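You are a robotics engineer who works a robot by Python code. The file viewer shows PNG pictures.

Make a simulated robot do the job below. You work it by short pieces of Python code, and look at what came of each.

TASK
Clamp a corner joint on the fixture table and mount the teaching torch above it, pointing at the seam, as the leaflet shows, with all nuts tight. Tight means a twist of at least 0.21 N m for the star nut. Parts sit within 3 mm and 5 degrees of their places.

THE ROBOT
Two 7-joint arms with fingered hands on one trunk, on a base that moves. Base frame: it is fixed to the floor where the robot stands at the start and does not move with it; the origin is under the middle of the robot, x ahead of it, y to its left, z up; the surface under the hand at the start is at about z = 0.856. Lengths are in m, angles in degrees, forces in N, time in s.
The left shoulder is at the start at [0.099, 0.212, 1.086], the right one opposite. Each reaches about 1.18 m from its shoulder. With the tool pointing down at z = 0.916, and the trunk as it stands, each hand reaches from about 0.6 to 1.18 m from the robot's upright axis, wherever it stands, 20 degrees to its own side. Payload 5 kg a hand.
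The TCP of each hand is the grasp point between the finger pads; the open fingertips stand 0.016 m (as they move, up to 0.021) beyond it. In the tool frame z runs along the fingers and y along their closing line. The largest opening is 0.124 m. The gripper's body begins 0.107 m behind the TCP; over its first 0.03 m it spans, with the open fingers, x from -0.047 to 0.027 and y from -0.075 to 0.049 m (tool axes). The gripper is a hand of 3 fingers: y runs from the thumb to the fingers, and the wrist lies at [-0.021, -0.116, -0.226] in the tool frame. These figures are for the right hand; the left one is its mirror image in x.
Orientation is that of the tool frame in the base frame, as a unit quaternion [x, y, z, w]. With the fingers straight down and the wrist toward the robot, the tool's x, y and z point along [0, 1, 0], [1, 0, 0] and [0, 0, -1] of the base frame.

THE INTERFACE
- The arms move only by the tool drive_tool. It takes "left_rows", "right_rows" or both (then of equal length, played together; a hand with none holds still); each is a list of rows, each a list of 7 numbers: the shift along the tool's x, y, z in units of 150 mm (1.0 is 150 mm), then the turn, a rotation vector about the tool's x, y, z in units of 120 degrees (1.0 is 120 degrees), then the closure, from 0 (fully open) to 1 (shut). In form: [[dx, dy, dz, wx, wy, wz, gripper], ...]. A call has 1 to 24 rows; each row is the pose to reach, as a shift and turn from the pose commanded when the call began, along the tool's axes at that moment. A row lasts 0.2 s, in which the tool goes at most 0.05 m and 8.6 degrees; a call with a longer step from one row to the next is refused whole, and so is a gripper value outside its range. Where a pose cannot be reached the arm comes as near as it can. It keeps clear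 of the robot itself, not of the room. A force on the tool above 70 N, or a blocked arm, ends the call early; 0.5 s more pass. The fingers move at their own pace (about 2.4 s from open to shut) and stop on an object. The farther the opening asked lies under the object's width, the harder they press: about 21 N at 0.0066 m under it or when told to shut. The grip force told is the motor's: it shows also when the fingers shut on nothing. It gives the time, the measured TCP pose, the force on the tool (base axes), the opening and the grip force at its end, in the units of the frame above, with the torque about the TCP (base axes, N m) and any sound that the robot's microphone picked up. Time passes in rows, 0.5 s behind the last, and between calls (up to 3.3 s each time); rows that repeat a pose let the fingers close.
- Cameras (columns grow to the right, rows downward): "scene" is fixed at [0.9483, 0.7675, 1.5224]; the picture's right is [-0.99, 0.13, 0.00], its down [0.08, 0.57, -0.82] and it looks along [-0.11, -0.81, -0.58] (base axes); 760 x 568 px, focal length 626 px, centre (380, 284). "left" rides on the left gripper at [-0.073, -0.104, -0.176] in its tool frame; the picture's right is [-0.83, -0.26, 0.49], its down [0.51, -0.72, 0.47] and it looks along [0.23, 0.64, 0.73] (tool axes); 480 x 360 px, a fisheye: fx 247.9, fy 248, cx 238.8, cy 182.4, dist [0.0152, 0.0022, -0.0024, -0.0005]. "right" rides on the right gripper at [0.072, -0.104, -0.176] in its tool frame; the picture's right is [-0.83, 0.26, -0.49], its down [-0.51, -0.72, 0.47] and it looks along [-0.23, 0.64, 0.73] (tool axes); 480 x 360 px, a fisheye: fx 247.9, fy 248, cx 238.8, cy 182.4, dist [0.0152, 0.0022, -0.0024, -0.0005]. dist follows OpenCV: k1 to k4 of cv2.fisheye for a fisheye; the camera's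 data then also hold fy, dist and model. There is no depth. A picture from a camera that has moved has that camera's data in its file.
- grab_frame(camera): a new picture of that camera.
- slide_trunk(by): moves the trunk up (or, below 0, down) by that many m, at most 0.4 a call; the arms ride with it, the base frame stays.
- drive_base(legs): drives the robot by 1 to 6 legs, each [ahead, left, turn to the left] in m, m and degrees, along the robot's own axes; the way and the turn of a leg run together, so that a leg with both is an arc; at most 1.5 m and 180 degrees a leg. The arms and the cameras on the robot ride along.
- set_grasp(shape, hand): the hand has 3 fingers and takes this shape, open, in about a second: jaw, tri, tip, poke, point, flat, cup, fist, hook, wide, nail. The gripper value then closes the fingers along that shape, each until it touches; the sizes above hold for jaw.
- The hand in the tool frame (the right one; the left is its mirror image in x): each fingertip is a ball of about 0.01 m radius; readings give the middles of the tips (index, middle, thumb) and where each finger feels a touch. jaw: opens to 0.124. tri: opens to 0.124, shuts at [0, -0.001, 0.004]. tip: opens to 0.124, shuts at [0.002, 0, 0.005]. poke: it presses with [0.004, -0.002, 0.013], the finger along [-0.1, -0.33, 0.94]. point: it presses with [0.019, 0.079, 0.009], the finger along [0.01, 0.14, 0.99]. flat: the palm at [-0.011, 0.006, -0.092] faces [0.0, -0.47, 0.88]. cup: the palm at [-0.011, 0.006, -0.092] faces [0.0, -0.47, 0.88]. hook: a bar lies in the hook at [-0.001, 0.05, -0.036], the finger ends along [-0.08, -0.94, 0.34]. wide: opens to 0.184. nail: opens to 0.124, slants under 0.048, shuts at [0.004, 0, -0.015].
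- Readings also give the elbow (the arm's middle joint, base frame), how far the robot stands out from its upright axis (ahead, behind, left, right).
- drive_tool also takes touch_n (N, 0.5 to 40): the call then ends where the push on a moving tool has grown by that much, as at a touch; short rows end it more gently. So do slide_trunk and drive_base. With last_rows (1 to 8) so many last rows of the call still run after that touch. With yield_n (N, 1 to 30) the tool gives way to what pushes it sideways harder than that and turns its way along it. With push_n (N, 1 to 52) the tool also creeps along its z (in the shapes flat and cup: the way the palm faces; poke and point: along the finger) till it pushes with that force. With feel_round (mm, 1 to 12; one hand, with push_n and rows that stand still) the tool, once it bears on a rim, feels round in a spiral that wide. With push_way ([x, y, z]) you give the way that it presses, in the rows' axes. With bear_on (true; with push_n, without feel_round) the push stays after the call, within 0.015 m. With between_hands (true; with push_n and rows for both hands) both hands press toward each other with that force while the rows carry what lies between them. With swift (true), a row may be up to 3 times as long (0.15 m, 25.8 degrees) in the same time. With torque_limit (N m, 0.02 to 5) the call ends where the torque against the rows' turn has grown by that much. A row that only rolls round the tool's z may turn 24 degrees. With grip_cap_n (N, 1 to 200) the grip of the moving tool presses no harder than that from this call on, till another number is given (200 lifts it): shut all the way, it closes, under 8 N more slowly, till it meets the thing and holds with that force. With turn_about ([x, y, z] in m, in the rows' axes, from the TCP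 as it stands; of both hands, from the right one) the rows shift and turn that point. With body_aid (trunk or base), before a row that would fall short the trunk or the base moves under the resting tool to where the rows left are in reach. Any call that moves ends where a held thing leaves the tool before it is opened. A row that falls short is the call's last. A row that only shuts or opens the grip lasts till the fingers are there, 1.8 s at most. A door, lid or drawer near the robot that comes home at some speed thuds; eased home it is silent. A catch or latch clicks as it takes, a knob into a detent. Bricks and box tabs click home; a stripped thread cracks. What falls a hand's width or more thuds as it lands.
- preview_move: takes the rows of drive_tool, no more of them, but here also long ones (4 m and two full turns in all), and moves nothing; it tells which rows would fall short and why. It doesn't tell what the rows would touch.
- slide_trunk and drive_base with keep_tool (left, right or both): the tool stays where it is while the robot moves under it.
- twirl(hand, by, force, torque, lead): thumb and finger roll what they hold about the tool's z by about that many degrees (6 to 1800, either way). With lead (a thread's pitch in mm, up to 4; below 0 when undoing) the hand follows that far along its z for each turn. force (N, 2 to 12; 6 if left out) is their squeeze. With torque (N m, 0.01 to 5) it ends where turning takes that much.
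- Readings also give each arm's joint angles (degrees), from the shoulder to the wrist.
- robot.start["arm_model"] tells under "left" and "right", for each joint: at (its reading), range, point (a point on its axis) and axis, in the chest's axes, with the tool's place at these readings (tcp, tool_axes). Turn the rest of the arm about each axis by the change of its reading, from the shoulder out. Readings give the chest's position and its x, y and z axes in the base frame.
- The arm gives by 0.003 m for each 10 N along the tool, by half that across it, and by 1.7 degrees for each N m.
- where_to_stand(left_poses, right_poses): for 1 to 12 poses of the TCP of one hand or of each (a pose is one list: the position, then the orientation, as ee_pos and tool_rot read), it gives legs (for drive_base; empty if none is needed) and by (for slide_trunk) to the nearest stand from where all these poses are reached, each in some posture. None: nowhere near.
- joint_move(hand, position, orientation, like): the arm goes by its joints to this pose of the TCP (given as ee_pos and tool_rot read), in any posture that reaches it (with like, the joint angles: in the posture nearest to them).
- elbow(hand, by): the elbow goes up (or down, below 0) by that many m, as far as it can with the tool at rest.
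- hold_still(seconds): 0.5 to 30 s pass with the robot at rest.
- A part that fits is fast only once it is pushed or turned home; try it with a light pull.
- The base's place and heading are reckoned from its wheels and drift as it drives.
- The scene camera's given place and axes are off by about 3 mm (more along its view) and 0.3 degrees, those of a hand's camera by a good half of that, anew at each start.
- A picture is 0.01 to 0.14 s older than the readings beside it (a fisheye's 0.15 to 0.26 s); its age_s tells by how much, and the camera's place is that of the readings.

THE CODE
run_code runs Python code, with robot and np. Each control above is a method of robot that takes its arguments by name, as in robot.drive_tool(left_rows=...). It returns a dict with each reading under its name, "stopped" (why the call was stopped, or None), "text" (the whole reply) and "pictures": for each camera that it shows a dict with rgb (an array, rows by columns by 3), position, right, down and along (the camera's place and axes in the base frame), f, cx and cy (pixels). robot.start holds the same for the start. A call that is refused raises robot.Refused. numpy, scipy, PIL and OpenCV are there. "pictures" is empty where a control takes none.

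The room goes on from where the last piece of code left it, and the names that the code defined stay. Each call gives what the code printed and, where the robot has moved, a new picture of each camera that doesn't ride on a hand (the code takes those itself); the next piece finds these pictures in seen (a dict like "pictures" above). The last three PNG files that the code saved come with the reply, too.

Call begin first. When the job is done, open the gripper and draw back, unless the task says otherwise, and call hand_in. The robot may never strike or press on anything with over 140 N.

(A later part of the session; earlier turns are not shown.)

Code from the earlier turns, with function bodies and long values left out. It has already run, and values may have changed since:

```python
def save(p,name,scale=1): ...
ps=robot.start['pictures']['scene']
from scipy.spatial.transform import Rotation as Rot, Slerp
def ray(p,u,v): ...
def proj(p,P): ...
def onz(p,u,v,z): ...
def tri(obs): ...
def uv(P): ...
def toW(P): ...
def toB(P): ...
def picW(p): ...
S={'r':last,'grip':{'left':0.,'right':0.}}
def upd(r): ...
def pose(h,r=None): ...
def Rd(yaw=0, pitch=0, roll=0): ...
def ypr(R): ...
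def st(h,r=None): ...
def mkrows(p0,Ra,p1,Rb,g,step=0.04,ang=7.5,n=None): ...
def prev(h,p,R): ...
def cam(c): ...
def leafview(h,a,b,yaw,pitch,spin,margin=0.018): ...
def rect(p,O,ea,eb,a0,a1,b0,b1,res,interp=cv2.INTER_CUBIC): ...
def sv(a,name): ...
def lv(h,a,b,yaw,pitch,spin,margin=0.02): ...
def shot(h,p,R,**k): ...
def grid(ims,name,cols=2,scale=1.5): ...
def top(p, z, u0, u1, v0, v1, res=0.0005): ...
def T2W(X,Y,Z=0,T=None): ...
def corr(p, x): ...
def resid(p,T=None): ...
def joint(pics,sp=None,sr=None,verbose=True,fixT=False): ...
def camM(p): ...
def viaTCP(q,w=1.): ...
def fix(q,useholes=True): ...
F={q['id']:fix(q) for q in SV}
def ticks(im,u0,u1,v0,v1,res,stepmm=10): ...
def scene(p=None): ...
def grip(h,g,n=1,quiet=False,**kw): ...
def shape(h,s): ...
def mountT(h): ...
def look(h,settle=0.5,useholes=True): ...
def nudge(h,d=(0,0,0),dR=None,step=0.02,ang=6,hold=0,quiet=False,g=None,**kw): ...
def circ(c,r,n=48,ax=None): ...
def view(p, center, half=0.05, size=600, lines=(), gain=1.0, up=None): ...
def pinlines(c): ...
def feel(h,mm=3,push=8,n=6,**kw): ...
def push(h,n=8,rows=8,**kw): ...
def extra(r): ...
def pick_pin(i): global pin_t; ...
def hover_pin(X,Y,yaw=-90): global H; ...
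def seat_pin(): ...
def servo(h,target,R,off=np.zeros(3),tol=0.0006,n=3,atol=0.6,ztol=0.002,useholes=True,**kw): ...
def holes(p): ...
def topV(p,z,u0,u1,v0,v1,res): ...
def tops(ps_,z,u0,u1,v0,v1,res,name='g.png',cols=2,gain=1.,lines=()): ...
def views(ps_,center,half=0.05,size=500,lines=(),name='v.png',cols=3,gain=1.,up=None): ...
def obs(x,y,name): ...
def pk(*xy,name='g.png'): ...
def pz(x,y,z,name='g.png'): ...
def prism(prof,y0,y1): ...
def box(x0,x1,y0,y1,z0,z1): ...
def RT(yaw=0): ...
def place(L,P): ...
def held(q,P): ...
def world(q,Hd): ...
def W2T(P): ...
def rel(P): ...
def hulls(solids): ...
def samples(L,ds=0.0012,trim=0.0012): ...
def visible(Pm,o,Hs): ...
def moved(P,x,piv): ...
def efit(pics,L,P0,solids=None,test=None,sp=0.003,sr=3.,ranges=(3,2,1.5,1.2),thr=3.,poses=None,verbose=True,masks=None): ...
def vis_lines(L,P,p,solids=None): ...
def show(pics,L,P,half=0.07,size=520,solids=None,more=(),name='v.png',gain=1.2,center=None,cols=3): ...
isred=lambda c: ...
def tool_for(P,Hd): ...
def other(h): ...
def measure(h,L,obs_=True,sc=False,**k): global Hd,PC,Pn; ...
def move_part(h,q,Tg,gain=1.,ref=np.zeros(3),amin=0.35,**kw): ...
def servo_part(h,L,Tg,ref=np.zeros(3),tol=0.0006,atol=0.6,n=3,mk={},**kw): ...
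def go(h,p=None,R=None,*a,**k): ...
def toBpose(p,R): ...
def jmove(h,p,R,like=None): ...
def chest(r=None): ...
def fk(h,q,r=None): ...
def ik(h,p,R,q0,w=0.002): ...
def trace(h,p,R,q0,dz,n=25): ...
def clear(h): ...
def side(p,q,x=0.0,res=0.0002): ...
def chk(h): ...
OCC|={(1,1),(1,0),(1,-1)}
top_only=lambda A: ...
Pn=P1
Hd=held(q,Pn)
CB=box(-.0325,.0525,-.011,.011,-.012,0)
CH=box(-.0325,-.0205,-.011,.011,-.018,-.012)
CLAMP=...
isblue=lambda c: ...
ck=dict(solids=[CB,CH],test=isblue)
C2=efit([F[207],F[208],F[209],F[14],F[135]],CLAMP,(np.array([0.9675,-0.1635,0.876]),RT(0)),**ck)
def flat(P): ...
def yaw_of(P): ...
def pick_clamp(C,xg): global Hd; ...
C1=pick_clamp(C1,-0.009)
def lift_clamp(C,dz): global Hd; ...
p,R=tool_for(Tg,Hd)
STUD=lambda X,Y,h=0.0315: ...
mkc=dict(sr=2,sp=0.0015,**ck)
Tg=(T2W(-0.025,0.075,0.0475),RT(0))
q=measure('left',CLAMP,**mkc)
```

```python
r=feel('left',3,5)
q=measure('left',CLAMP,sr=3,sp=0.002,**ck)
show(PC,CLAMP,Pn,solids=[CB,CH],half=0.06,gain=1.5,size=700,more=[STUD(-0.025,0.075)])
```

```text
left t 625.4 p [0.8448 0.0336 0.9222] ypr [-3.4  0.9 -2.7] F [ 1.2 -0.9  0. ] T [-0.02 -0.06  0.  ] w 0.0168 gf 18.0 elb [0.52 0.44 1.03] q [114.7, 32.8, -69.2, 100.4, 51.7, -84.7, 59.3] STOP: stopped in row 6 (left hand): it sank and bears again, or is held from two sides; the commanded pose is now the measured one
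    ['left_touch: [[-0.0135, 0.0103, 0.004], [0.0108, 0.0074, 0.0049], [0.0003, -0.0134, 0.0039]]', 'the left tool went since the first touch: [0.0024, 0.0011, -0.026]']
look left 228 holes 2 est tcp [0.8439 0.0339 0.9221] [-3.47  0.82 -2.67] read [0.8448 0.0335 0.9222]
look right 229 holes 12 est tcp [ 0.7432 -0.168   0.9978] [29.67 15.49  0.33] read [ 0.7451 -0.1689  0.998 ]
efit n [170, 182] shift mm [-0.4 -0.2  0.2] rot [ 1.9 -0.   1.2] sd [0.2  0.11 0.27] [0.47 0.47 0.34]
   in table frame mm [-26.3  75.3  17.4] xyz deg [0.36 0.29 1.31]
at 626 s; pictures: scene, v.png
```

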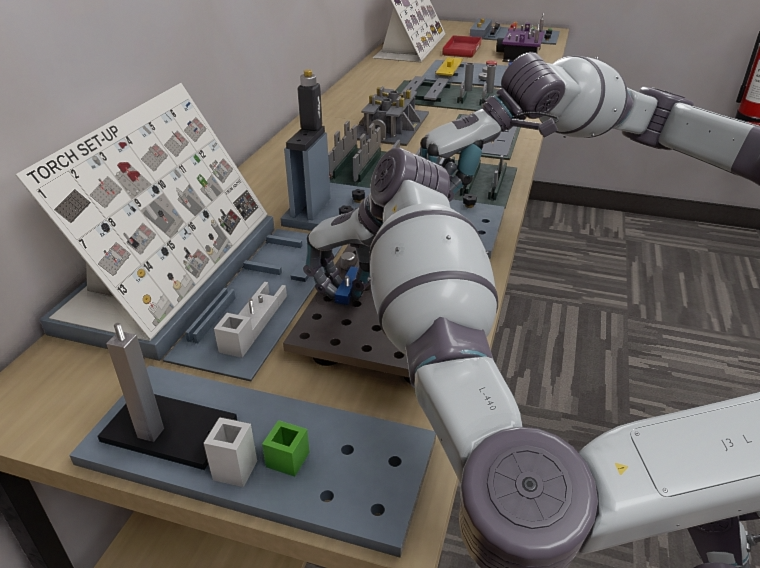

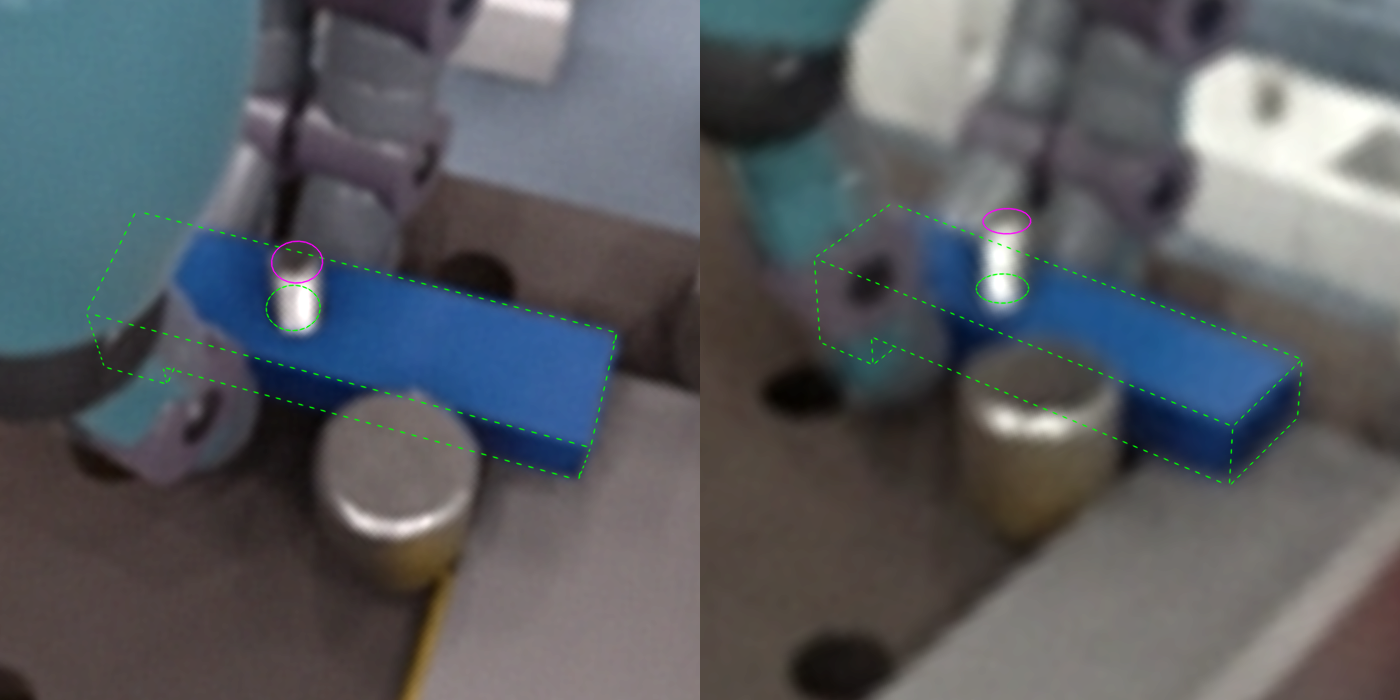

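```python
grip('left',0.74,2,quiet=True); nudge('left',[0,0,0.07],step=0.008,touch_n=4,quiet=True)
q=look('left'); qr=look('right',0); CL1=efit([q,qr],CLAMP,Pn,sr=2,sp=0.0015,**ck); rel(CL1)
go('right',[0.66,-0.30,1.02],Rd(15,15),quiet=True)
nudge('left',[0,0,0.03],quiet=True)
C2=pick_clamp(C2,-0.0135)
```

```text
look left 230 holes 3 est tcp [0.8426 0.0338 0.9904] [-3.41  0.78 -2.69] read [0.8431 0.0343 0.9909]
look right 231 holes 13 est tcp [ 0.7431 -0.168   0.9978] [29.66 15.5   0.32] read [ 0.7451 -0.1689  0.998 ]
efit n [212, 241] shift mm [-0.6 -0.6  0.5] rot [ 0.  -1.5  0.3] sd [0.11 0.13 0.18] [0.31 0.47 0.21]
   in table frame mm [-25.7  74.4  17.8] xyz deg [1.85 0.26 1.63]
every row is in reach
left fingertips at the last pose, as now bent (base frame): [[0.953, -0.303, 0
    left elbow [0.58 0.21 1.07] wrist [ 0.85 -0.13  1.15] lowest over bench 0.977
look left 232 holes 0 est tcp [ 0.9717 -0.1468  0.9247] [ 0.78  0.88 -0.16] read [ 0.9714 -0.1468  0.9255]
efit n [274] shift mm [ 0.5  0.6 -0.1] rot [ 0.  -0.3 -0.1] sd [0.13 0.09 0.27] [0.28 0.27 0.18]
look left 233 holes 0 est tcp [ 0.9699 -0.1499  0.8985] [0.81 0.29 0.19] read [ 0.9708 -0.1497  0.8984]
efit n [266] shift mm [-0.4  0.1 -0.1] rot [ 0.1 -0.2  0.2] sd [0.14 0.09 0.26] [0.27 0.26 0.19]
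left t 643.6 p [ 0.97   -0.147   0.8753] ypr [0.8 0.2 0.1] F [-0.6  0.1  0.3] T [-0.   -0.02 -0.03] w 0.0355 gf 0.1 elb [0.58 0.21 1.04] q [118.7, 4.2, -75.6, 61.7, 45.9, -78.1, 57.3]  
look left 234 holes 0 est tcp [ 0.9696 -0.1474  0.8759] [0.76 0.26 0.19] read [ 0.9699 -0.1473  0.8755]
efit n [273] shift mm [ 0.1  0.1 -0.2] rot [ 0.1 -0.3 -0.2] sd [0.15 0.08 0.25] [0.27 0.25 0.18]
hole in tool [-0.0153 -0.0017  0.0012]
at 644 s; pictures: scene, v.png
```

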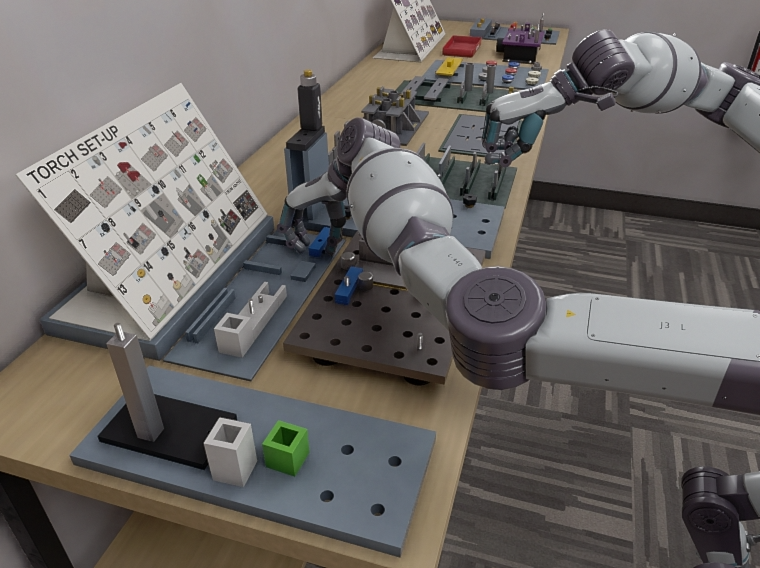

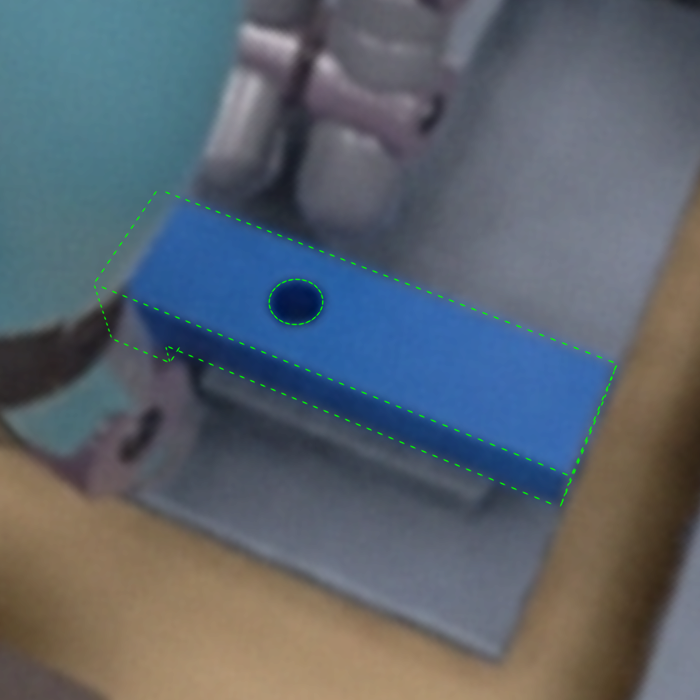

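```python
lift_clamp(C2,0.0006)
nudge('left',[0,0,0.02],quiet=True)
Tg=(T2W(-0.025,-0.075,0.065),RT(0)); p,R=tool_for(Tg,Hd); print(p,ypr(R))
go('left',[0.87,0.0,1.005],R,step=0.025,quiet=True); go('left',[p[0],p[1],1.0],R,step=0.025,quiet=True); go('left',p,R,step=0.01,quiet=True); clear('left')
go('right',[0.70,-0.15,1.01],Rd(55,10),quiet=True)
q=measure('left',CLAMP,sr=4,sp=0.003,ranges=(4,3,2,1.5,1.2),**ck)
show(PC,CLAMP,Pn,solids=[CB,CH],half=0.06,gain=1.5,size=700,more=[STUD(-0.025,-0.075)])
```

```text
left t 644.6 p [ 0.9689 -0.148   0.8763] ypr [0.8 0.4 0.2] F [ 0.1  0.7 -0.9] T [0.01 0.02 0.01] w 0.0355 gf 0.0 elb [0.58 0.21 1.04] q [118.7, 4.2, -75.6, 61.9, 45.8, -78.1, 57.5]  
left t 646.6 p [ 0.9685 -0.1487  0.8764] ypr [0.8 0.4 0.2] F [0.2 0.1 0.9] T [-0.01  0.   -0.01] w 0.018 gf 12.8 elb [0.58 0.21 1.04] q [118.7, 4.3, -75.5, 62.0, 45.9, -78.2, 57.4]  
   tips [[-0.0119, 0.0191, 0.0051], [0.012, 0.0189, 0.0051], [-0.0007, -0.0178, 0.0031]] ['left_touch: [[-0.0114, 0.0131, 0.0052], [0.0119, 0.0126, 0.0049], [0.0004, -0.011, 0.0053]]']
look left 235 holes 0 est tcp [ 0.9686 -0.1483  0.8769] [0.82 0.2  0.19] read [ 0.9684 -0.1486  0.8763]
efit n [252] shift mm [ 1.9 -1.   0.2] rot [ 0.  -0.1  1.5] sd [0.22 0.09 0.36] [0.54 0.42 0.33]
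hole in tool [-0.0154  0.0011  0.002 ]
left t 648.8 p [ 0.9694 -0.1472  0.8926] ypr [0.8 0.3 0.2] F [-0.1 -0.2 -2.2] T [ 0.04 -0.01  0.  ] w 0.0175 gf 18.1 elb [0.58 0.21 1.05] q [119.5, 4.1, -74.9, 61.8, 46.2, -79.1, 56.8]  
    ['left_touch: [[-0.0123, 0.0116, 0.0052], [0.0116, 0.0125, 0.0037], [-0.0001, -0.0096, 0.0031]]']
   w 0.0176 [[-0.0119, 0.0124, 0.0051], [0.0119, 0.0117, 0.0038], [-0.0004, -0.0097, 0.0034]]
[0.6904 0.0367 0.9709] [-0.682  -0.7944 -0.1274]
    left elbow [0.5  0.47 1.05] wrist [0.58 0.06 1.2 ] lowest over bench 1.032
look left 236 holes 1 est tcp [0.6899 0.035  0.9719] [-0.71 -1.18 -0.03] read [0.6894 0.0358 0.9723]
look right 237 holes 9 est tcp [ 0.6966 -0.1504  1.0093] [54.78 10.01 -0.13] read [ 0.6988 -0.1505  1.0097]
efit n [212, 267] shift mm [-1.   1.  -0.3] rot [ 4.5  0.4 -0.4] sd [0.14 0.11 0.21] [0.3  0.46 0.21]
   in table frame mm [-23.7 -76.3  66.1] xyz deg [-0.78  4.65 -0.42]
at 658 s; pictures: scene, v.png
```

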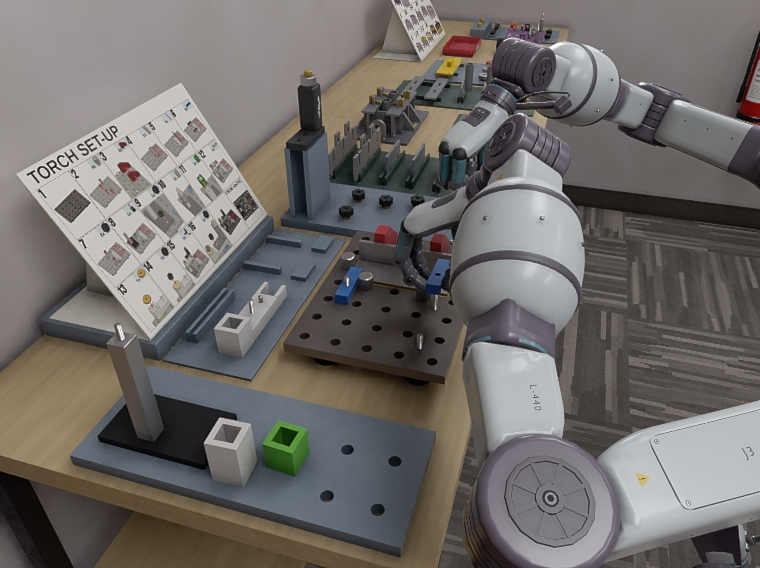

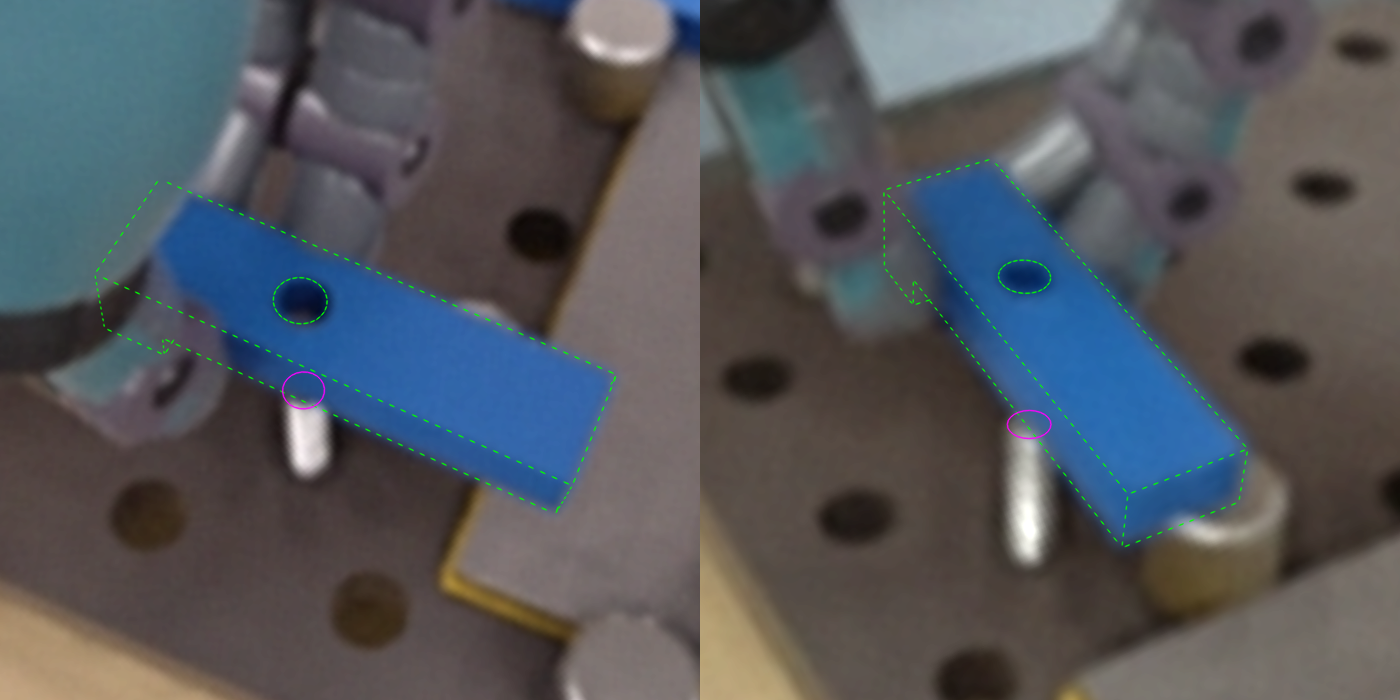

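```python
Tg=(T2W(-0.025,-0.075,0.048),RT(0)); move_part('left',q,Tg,ref=np.array([0,0,-.012]),step=0.006,touch_n=3)
q=servo_part('left',CLAMP,Tg,ref=np.array([0,0,-.012]),mk=mkc,touch_n=3,tol=0.0008,atol=1.3,n=3)
r=nudge('left',[0,0,-0.010],step=0.001,touch_n=3)
q=measure('left',CLAMP,**mkc)
if r['stopped']: r=feel('left',3,5)
else: r=nudge('left',[0,0,-0.024],step=0.0015,touch_n=4)
q=measure('left',CLAMP,sr=3,sp=0.002,**ck)
show(PC,CLAMP,Pn,solids=[CB,CH],half=0.06,gain=1.5,size=700,more=[STUD(-0.025,-0.075)])
```

```text
look left 238 holes 1 est tcp [0.6921 0.0345 0.9534] [-0.53  0.11 -4.78] read [0.6919 0.0343 0.9534]
look right 239 holes 8 est tcp [ 0.6974 -0.1501  1.0089] [54.8  10.01 -0.14] read [ 0.699  -0.1505  1.0095]
efit n [220, 269] shift mm [ 0.1 -0.  -0.6] rot [ 0.2  0.6 -0.2] sd [0.14 0.1  0.2 ] [0.28 0.46 0.21]
   in table frame mm [-23.1 -73.9  48.2] xyz deg [-0.12  0.05 -0.3 ]
   err [-1.1  1.8 -0.2] 0.33
look left 240 holes 1 est tcp [0.6903 0.0361 0.9531] [-0.55  0.05 -4.76] read [0.6907 0.0364 0.952 ]
look right 241 holes 7 est tcp [ 0.6971 -0.15    1.0092] [54.76  9.97 -0.15] read [ 0.699  -0.1505  1.0095]
efit n [219, 272] shift mm [ 0.2 -0.  -0.1] rot [ 0.3 -0.6  0.3] sd [0.13 0.1  0.2 ] [0.29 0.43 0.2 ]
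   in table frame mm [-24.7 -75.5  47.9] xyz deg [ 0.38  0.37 -0.03]
   err [0.5 0.2 0.1] 0.54
left t 663.7 p [0.6908 0.0365 0.9427] ypr [-0.6  0.1 -4.8] F [ 0.8  0.2 -0.8] T [0.04 0.01 0.03] w 0.0177 gf 18.3 elb [0.49 0.49 1.03] q [114.8, 39.1, -66.5, 123.7, 55.4, -96.6, 76.1]  
    ['left_touch: [[-0.0131, 0.0118, 0.0039], [0.0128, 0.0117, 0.0036], [0.0, -0.0106, 0.0031]]']
look left 242 holes 1 est tcp [0.6908 0.0366 0.9428] [-0.51  0.05 -4.77] read [0.6911 0.0366 0.9429]
look right 243 holes 5 est tcp [ 0.6974 -0.15    1.0091] [54.72  9.97 -0.08] read [ 0.6991 -0.1504  1.0094]
efit n [215, 275] shift mm [ 0.4 -0.1 -0.3] rot [ 0.9 -0.6  1.2] sd [0.14 0.11 0.22] [0.32 0.43 0.21]
   in table frame mm [-24.9 -74.9  37.4] xyz deg [1.01 1.24 1.21]
left t 668.3 p [0.69   0.0374 0.922 ] ypr [-0.6  0.1 -4.8] F [ 0.7  1.  -1.8] T [ 0.02 -0.01  0.02] w 0.0177 gf 17.6 elb [0.48 0.49 1.01] q [112.9, 39.5, -67.6, 124.0, 53.2, -95.2, 76.3] STOP: stopped in row 17 (left hand): the force on the tool changed by as much as was asked; the commanded pose now lies on the row's line, as far along as the tool got
    ['left_touch: [[-0.0126, 0.011, 0.0038], [0.0123, 0.0109, 0.0037], [-0.0002, -0.01, 0.0033]]']
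look left 244 holes 1 est tcp [0.6902 0.0367 0.9221] [-0.53 -0.03 -4.85] read [0.69   0.0374 0.922 ]
look right 245 holes 5 est tcp [ 0.6976 -0.1501  1.0096] [54.69 10.05  0.  ] read [ 0.6992 -0.1518  1.0104]
efit n [202, 239] shift mm [-0.4  0.   1.1] rot [-0.3 -0.2  0.1] sd [0.15 0.11 0.23] [0.32 0.45 0.22]
   in table frame mm [-25.  -75.9  17.7] xyz deg [1.14 0.9  1.25]
at 669 s; pictures: scene, v.png
```

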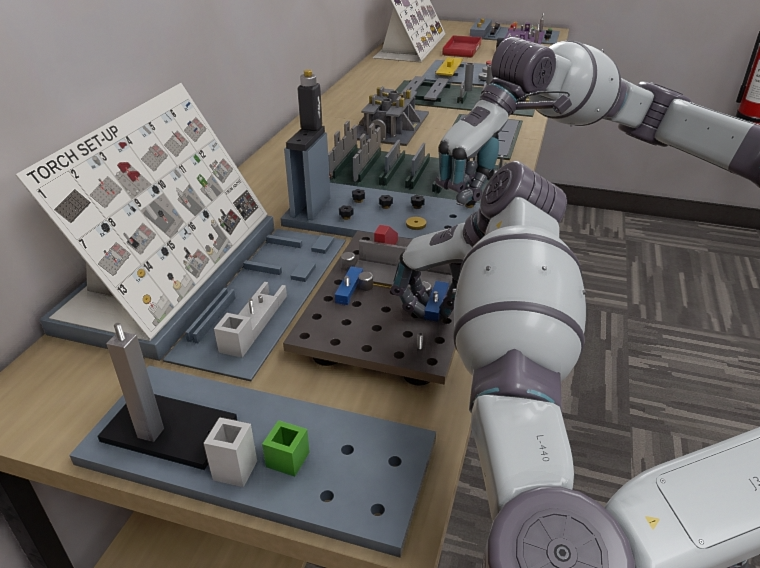

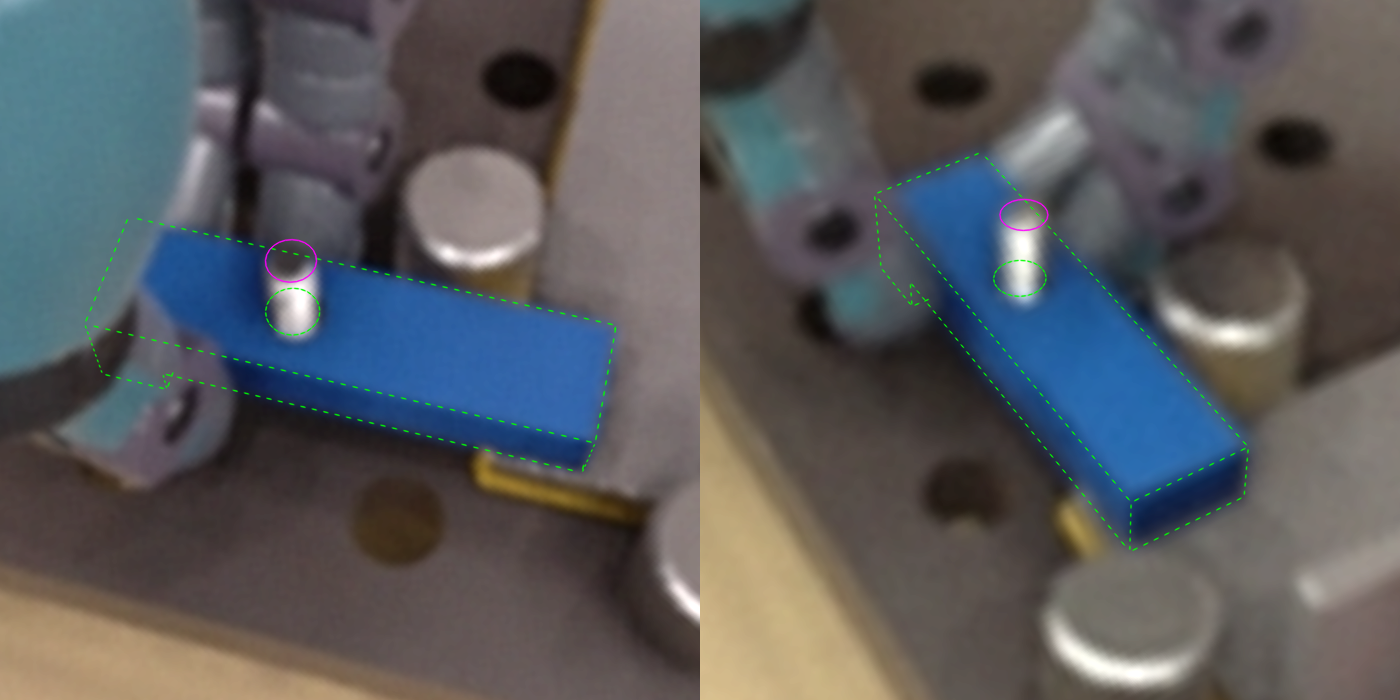

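```python
grip('left',0.76,2,quiet=True); nudge('left',[0,0,0.07],step=0.008,touch_n=4,quiet=True)
q=look('left'); qr=look('right',0); CL2=efit([q,qr],CLAMP,Pn,sr=2,sp=0.0015,**ck); rel(CL2)
OCC|={(-1,1),(-1,-1)}-{(-1,1),(-1,-1)}
go('left',[0.72,0.20,1.03],Rd(-35,10),quiet=True); shape('left','fist')
go('right',[0.78,-0.30,1.04],Rd(10,0),quiet=True)
go('right',[0.84,-0.42,0.99],Rd(0,0),quiet=True); a=look('right'); clear('right')
go('right',[0.93,-0.44,0.99],Rd(-10,0),quiet=True); b=look('right'); clear('right')
go('right',[0.74,-0.46,0.99],Rd(-10,10),quiet=True); c=look('right'); clear('right')
tops([a,b,c,F[21],F[22],F[77]],0.888,0.69,0.99,-0.43,-0.26,0.00035,cols=3,gain=1.8)
```

```text
look left 246 holes 1 est tcp [0.6914 0.036  0.9912] [-0.47  0.04 -4.83] read [0.6915 0.0367 0.9911]
look right 247 holes 10 est tcp [ 0.6972 -0.1501  1.01  ] [54.72 10.04 -0.15] read [ 0.6991 -0.152   1.0105]
efit n [229, 291] shift mm [ 1.1  0.4 -0.6] rot [ 0.  -0.6  0.1] sd [0.11 0.13 0.23] [0.3  0.46 0.17]
   in table frame mm [-25.4 -74.9  17.1] xyz deg [1.71 0.93 1.35]
look right 248 holes 1 est tcp [ 0.8398 -0.4223  0.9904] [ 0.01 -0.12 -0.2 ] read [ 0.8394 -0.4219  0.9907]
    right elbow [ 0.35 -0.62  1.07] wrist [ 0.72 -0.44  1.22] lowest over bench 1.048
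look right 249 holes 0 est tcp [ 0.9309 -0.439   0.9922] [-10.2   -0.15   0.04] read [ 0.9311 -0.4396  0.9918]
    right elbow [ 0.42 -0.57  1.07] wrist [ 0.81 -0.44  1.22] lowest over bench 1.043
look right 250 holes 1 est tcp [ 0.7385 -0.4575  0.9894] [-9.78  9.95 -0.22] read [ 0.7384 -0.4577  0.989 ]
    right elbow [ 0.22 -0.68  1.08] wrist [ 0.58 -0.45  1.19] lowest over bench 1.132
at 686 s; pictures: scene, g.png
```

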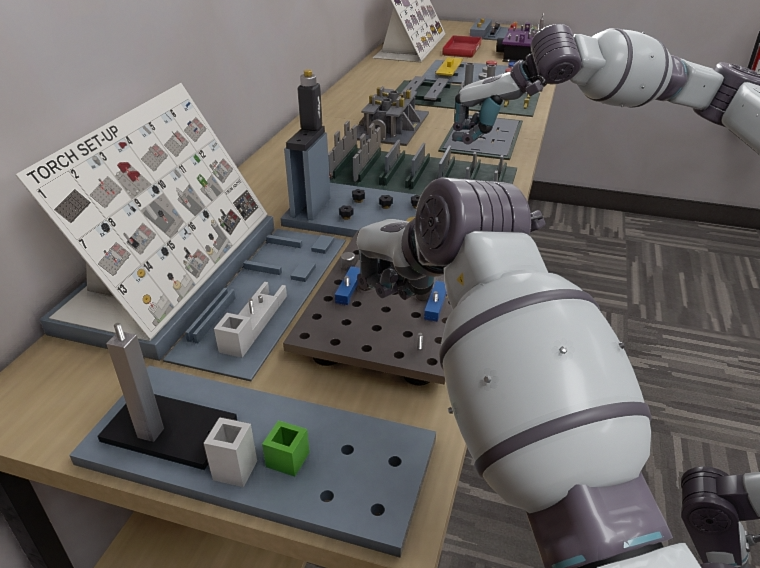

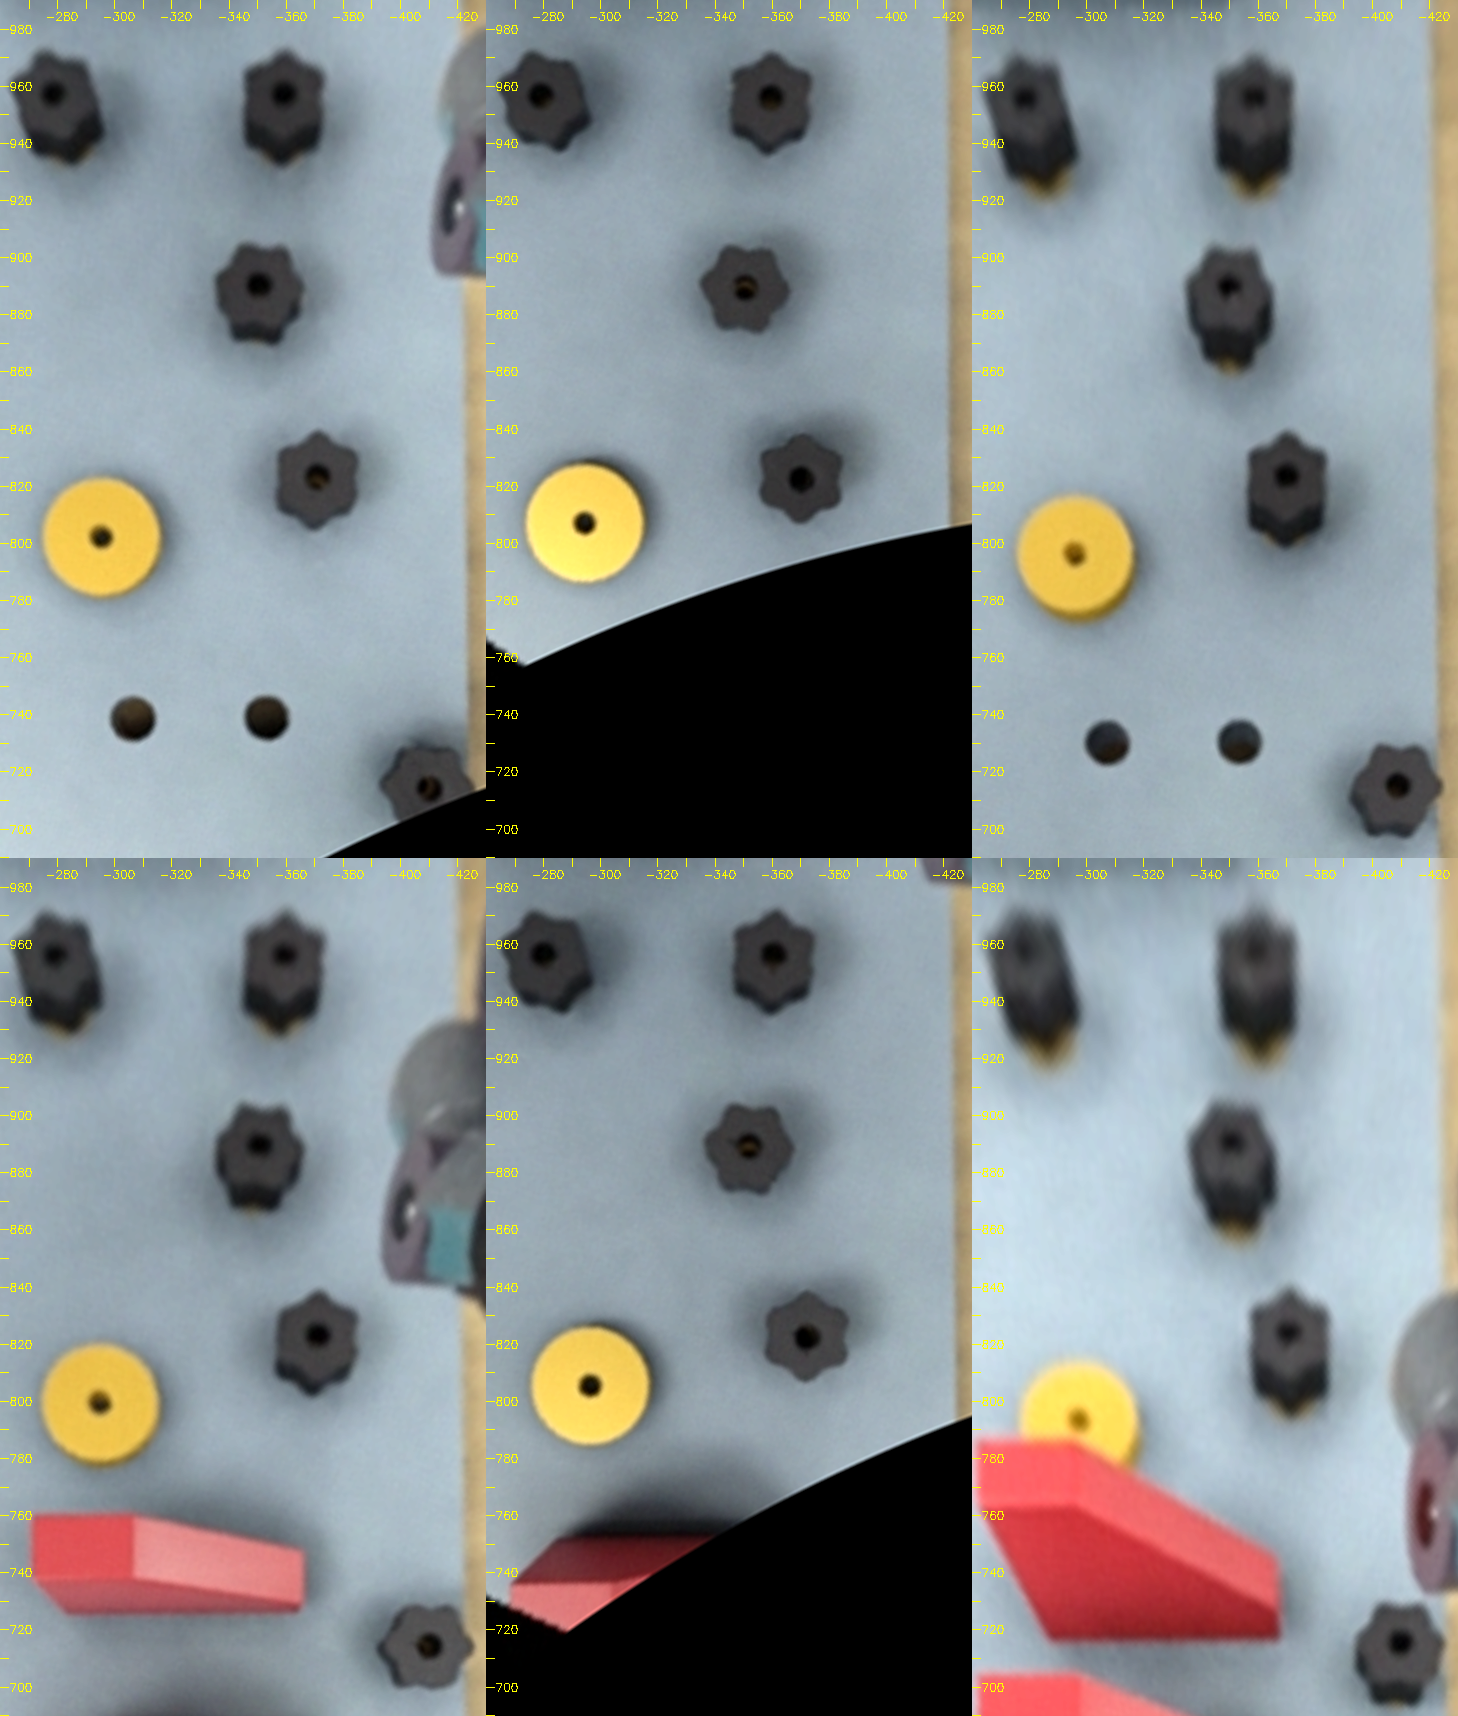

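```python
N=[pk((53,94),(541,96),(1025,98),(54,954),(543,954)),pk((283,94),(770,97),(1254,98),(284,954),(773,954)),pk((259,285),(745,288),(1229,286),(260,1145),(749,1146)),pk((318,476),(801,479),(1286,476),(318,1334),(807,1336)),pk((429,788),(1398,786),(429,1645),(1401,1642))]
WASH=pk((101,537),(584,523),(1074,553),(100,1402),(589,1385))
def star(z,ph=0,n=72,r0=0.0143,r1=0.0016):
    a=np.linspace(0,2*np.pi,n+1); r=r0+r1*np.cos(6*(a-ph)); return np.c_[r*np.cos(a),r*np.sin(a),np.full(n+1,z)]
NUT=[star(0),circ([0,0,0],0.004,24),star(-0.013)]; NK=[star(0,r0=0.0128,r1=0),star(-0.013,r0=0.0128,r1=0)]
HUB=[circ([0,0,-0.02],0.008,24)]
views([F[250],F[77],scene(ps),F[85],F[99],F[16]],N[1]-[0,0,0.01],0.03,450,lines=[[N[1]+star(0,0.0),N[1]+star(-.013,0.0)],place(HUB,(N[1],Rot.identity()))],gain=2)
```

```text
[ 0.9568 -0.2789  0.8875] miss mm [0.7, 0.3, 0.6, 0.1, 0.9]
[ 0.9563 -0.3594  0.888 ] miss mm [0.7, 0.3, 0.8, 0.0, 1.1]
[ 0.8891 -0.3509  0.889 ] miss mm [0.6, 0.2, 0.9, 0.2, 1.2]
[ 0.8226 -0.3709  0.8895] miss mm [0.4, 0.8, 1.1, 0.2, 1.3]
[ 0.7143 -0.4096  0.8897] miss mm [0.2, 0.8, 0.1, 0.4]
[ 0.8052 -0.2928  0.8752] miss mm [0.1, 1.0, 0.4, 0.6, 0.8]
at 686 s; pictures: v.png
```

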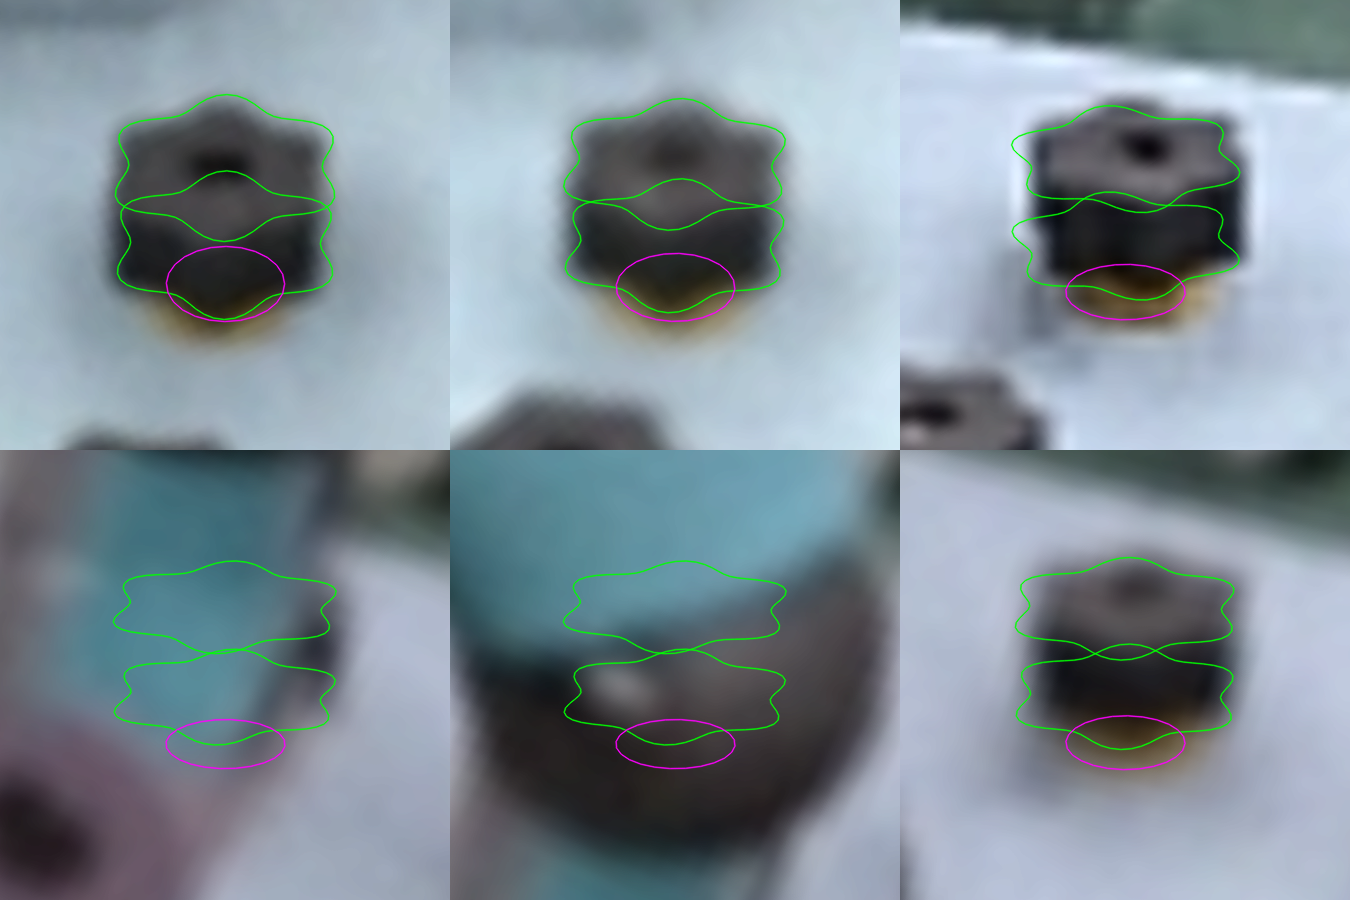

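```python
def star(z,ph=0,n=72,r0=0.0141,r1=0.0013):
    a=np.linspace(0,2*np.pi,n+1); r=r0+r1*np.cos(6*(a-ph)); return np.c_[r*np.cos(a),r*np.sin(a),np.full(n+1,z)]
NUT=[star(0),circ([0,0,0],0.004,24),star(-0.012)]; NK=[star(0,r0=0.0128,r1=0),star(-0.012,r0=0.0128,r1=0)]
isdark=lambda c:c.max(1)<62
nk=dict(solids=[NK],test=isdark)
NP=[]
for n,y in zip(N,[12,0,33,0,27]):
    P=efit([F[248],F[249],F[250],F[22]],NUT,(np.array([n[0],n[1],0.889]),Rot.from_euler('z',y,degrees=True)),sr=[0.2,0.2,10],sp=[0.002,0.002,0.0005],**nk)
    NP.append(P); print(P[0],P[1].as_euler('xyz',degrees=True))
def nut_yaw(P,want=0):
    y=np.degrees(P[1].as_euler('xyz')[2])+30; return want+(y-want+30)%60-30
def pick_nut(i,want=0,h='right'):
    global Hd
    P=NP[i]; Rg=Rd(nut_yaw(P,want),0.8); print('yaw',nut_yaw(P,want)); sx=1 if h=='right' else -1
    def G(P): 
        g=P[0]-Rg.apply([0.001*sx,-0.001,0]); g[2]=0.8915; return g
    if S['r'][h+'_shape']!='tip': shape(h,'tip')
    go(h,[P[0][0],P[0][1],max(1.0,pose(h)[0][2])],Rg,g=0.66,quiet=True); go(h,G(P)+[0,0,0.055],Rg,quiet=True); clear(h)
    k=dict(sr=[0.2,0.2,4],sp=[0.002,0.002,0.0003],verbose=False,**nk)
    q=look(h); P=efit([q],NUT,P,**k)
    nudge(h,G(P)+[0,0,0.02]-q['ep'],dR=Rg*q['eR'].inv(),quiet=True,touch_n=3)
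    q=look(h); P=efit([q],NUT,P,**k)
    r=nudge(h,G(P)-q['ep'],step=0.002,touch_n=3,quiet=True)
    q=look(h); P=efit([q],NUT,P,**k); e=G(P)-q['ep']; print('err',e)
    if np.linalg.norm(e[:2])>0.0012 or abs(e[2])>0.0012:
        nudge(h,e*0.8,quiet=True,touch_n=3); q=look(h); P=efit([q],NUT,P,**k); print('err',G(P)-q['ep'])
    Hd=held(q,P); print('nut top in tool',Hd[0])
    show([q],NUT,P,solids=[NK],half=0.04,gain=2,size=600)
    return P
P=pick_nut(2)
```

```text
efit n [143, 132, 140, 125] shift mm [-0.6 -0.5 -0.8] rot [-0.  -0.   2.6] sd [0.18 0.11 0.29] [0.19 0.19 0.79]
[ 0.9562 -0.2794  0.8882] [-0.0307 -0.0104 14.5572]
efit n [140, 137, 132, 136] shift mm [-0.7 -0.2 -0.1] rot [ 0.  0. -3.] sd [0.18 0.08 0.3 ] [0.19 0.19 0.76]
[ 0.9556 -0.3596  0.8889] [ 0.0119  0.0073 -2.9799]
efit n [131, 125, 126, 114] shift mm [ 0.3  0.2 -0.2] rot [ 0.   0.  -9.4] sd [0.12 0.08 0.27] [0.19 0.19 0.71]
[ 0.8894 -0.3506  0.8888] [ 0.0267  0.0315 23.5755]
efit n [131, 139, 141, 109] shift mm [0.1 0.5 0. ] rot [-0.  -0.  -2.2] sd [0.08 0.08 0.2 ] [0.19 0.19 0.65]
[ 0.8227 -0.3704  0.889 ] [-0.0424 -0.0307 -2.2494]
efit n [79, 0, 137, 0] shift mm [0.5 0.6 0.2] rot [-0.   0.   1.4] sd [0.13 0.11 0.36] [0.2  0.2  0.86]
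[ 0.7148 -0.4089  0.8892] [-0.0216  0.0313 28.3924]
yaw -6.424465663597857
    right elbow [ 0.4  -0.58  1.05] wrist [ 0.77 -0.36  1.17] lowest over bench 1.005
look right 251 holes 1 est tcp [ 0.8904 -0.3526  0.9453] [-6.52  1.43 -0.02] read [ 0.8906 -0.3517  0.9448]
look right 252 holes 0 est tcp [ 0.8905 -0.3532  0.9128] [-6.45  0.98 -0.13] read [ 0.8897 -0.3522  0.9133]
look right 253 holes 0 est tcp [ 0.8894 -0.3524  0.8907] [-6.49  0.77  0.24] read [ 0.8896 -0.3523  0.8911]
err [ 0.0003 -0.      0.0008]
nut top in tool [ 0.001  -0.0008  0.0013]
at 696 s; pictures: scene, v.png
```

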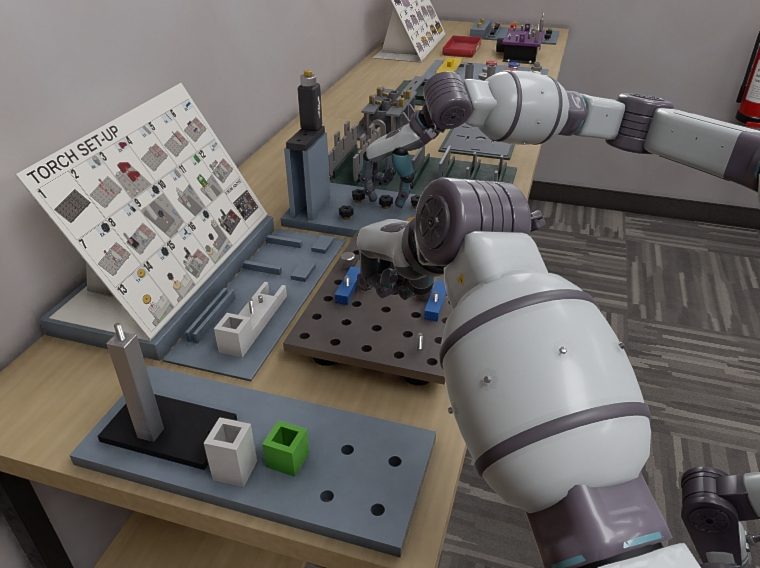

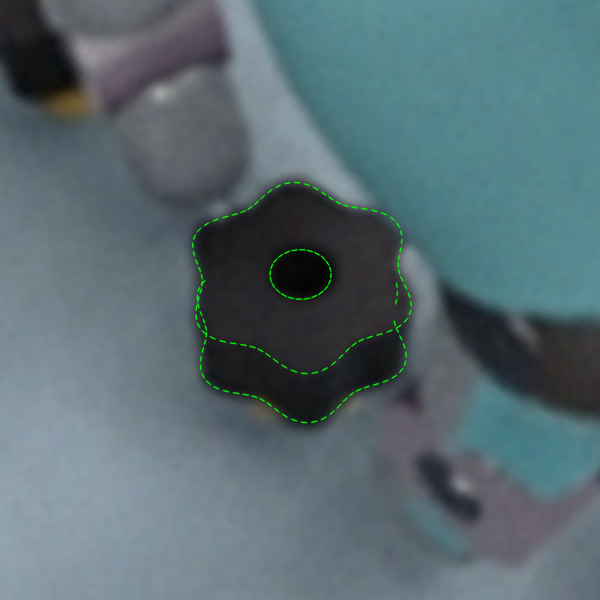

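```python
def lift_nut(P,h='right',cap=10):
    global Hd
    r=grip(h,1.0,4,grip_cap_n=cap)
    q=look(h); P=efit([q],NUT,P,sr=[1,1,5],sp=[0.002,0.002,0.0005],**nk); Hd=held(q,P); print('nut top in tool',Hd[0])
    nudge(h,[0,0,0.015],step=0.003,quiet=True); nudge(h,[0,0,0.11],step=0.02,quiet=True); chk(h)
def nut_target(X,Y,Z,yaw):
    R=Rd(yaw)*Hd[1]; return (T2W(X,Y,Z),Rot.from_euler('z',R.as_euler('xyz')[2]))
lift_nut(P)
go('left',[0.72,0.27,1.03],Rd(-20,10),quiet=True)
Tg=nut_target(-0.025,0.075,0.075,-35); p,R=tool_for(Tg,Hd); print(p,ypr(R),prev('right',p-[0,0,0.04],R)['text'][:100])
go('right',[0.86,-0.2,1.02],Rd(-15),quiet=True); go('right',[p[0],p[1],1.01],R,step=0.03,quiet=True); go('right',p,R,step=0.01); clear('right')
go('left',[0.86,0.24,1.0],Rd(-45,15),quiet=True)
q=measure('right',NUT,sr=3,sp=0.002,**nk)
show(PC,NUT,Pn,solids=[NK],half=0.05,gain=2,size=600,more=[STUD(-0.025,0.075),place([circ([0,0,-0.021],0.01,24)],Pn)])
```

```text
right t 697.6 p [ 0.8896 -0.3524  0.891 ] ypr [-6.5  0.8  0.2] F [-1.1  0.6  0.3] T [ 0.02  0.03 -0.04] w 0.0269 gf 10.2 elb [ 0.39 -0.58  1.03] q [111.8, 55.0, -66.9, 92.9, 57.3, -73.3, 43.2]  
   tips [[0.0022, 0.0226, 0.0048], [-0.0135, -0.0036, -0.0682], [0.0004, -0.0239, 0.0027]] ['right_touch: [[0.0025, 0.0157, 0.005], -, [0.0019, -0.0155, 0.0038]]']
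look right 254 holes 0 est tcp [ 0.8894 -0.3524  0.8906] [-6.49  0.77  0.24] read [ 0.8896 -0.3524  0.891 ]
efit n [125] shift mm [0.5 0.5 0.4] rot [ 0.3 -0.6 -0. ] sd [0.29 0.24 0.46] [0.71 0.68 0.95]
nut top in tool [ 0.0016 -0.0004  0.0008]
   w 0.0271 [[0.0032, 0.0165, 0.0045], None, [0.0029, -0.0158, 0.0031]]
[0.8407 0.0208 0.9798] [-34.9995   0.1961  -0.1743] every row is in reach
right fingertips at the last pose, as now bent (base frame): [[0.905, -0.092, 
right t 709.1 p [0.8392 0.023  0.9817] ypr [-35.2   0.5  -0.4] F [-0.8 -0.4  0.1] T [0.   0.   0.02] w 0.0247 gf 10.1 elb [ 0.56 -0.33  1.18] q [136.0, 19.0, -90.2, 90.0, 63.0, -102.7, 101.0]  
    ['right_touch: [[0.0025, 0.015, 0.0049], -, [0.0015, -0.0168, 0.0038]]']
    right elbow [ 0.56 -0.33  1.18] wrist [0.73 0.07 1.21] lowest over bench 1.088
look right 255 holes 6 est tcp [0.8391 0.0216 0.9814] [-35.16   0.54  -0.49] read [0.8391 0.0229 0.9815]
look left 256 holes 10 est tcp [0.8603 0.2382 0.9998] [-45.18  15.13   0.01] read [0.862  0.2384 0.9995]
efit n [117, 108] shift mm [-0.2  1.1  0.2] rot [ 1.1 -2.3 -0.4] sd [0.15 0.28 0.32] [0.85 0.86 0.98]
   in table frame mm [-26.8  73.   76.8] xyz deg [ 0.87 -2.32 84.9 ]
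at 711 s; pictures: scene, v.png
```

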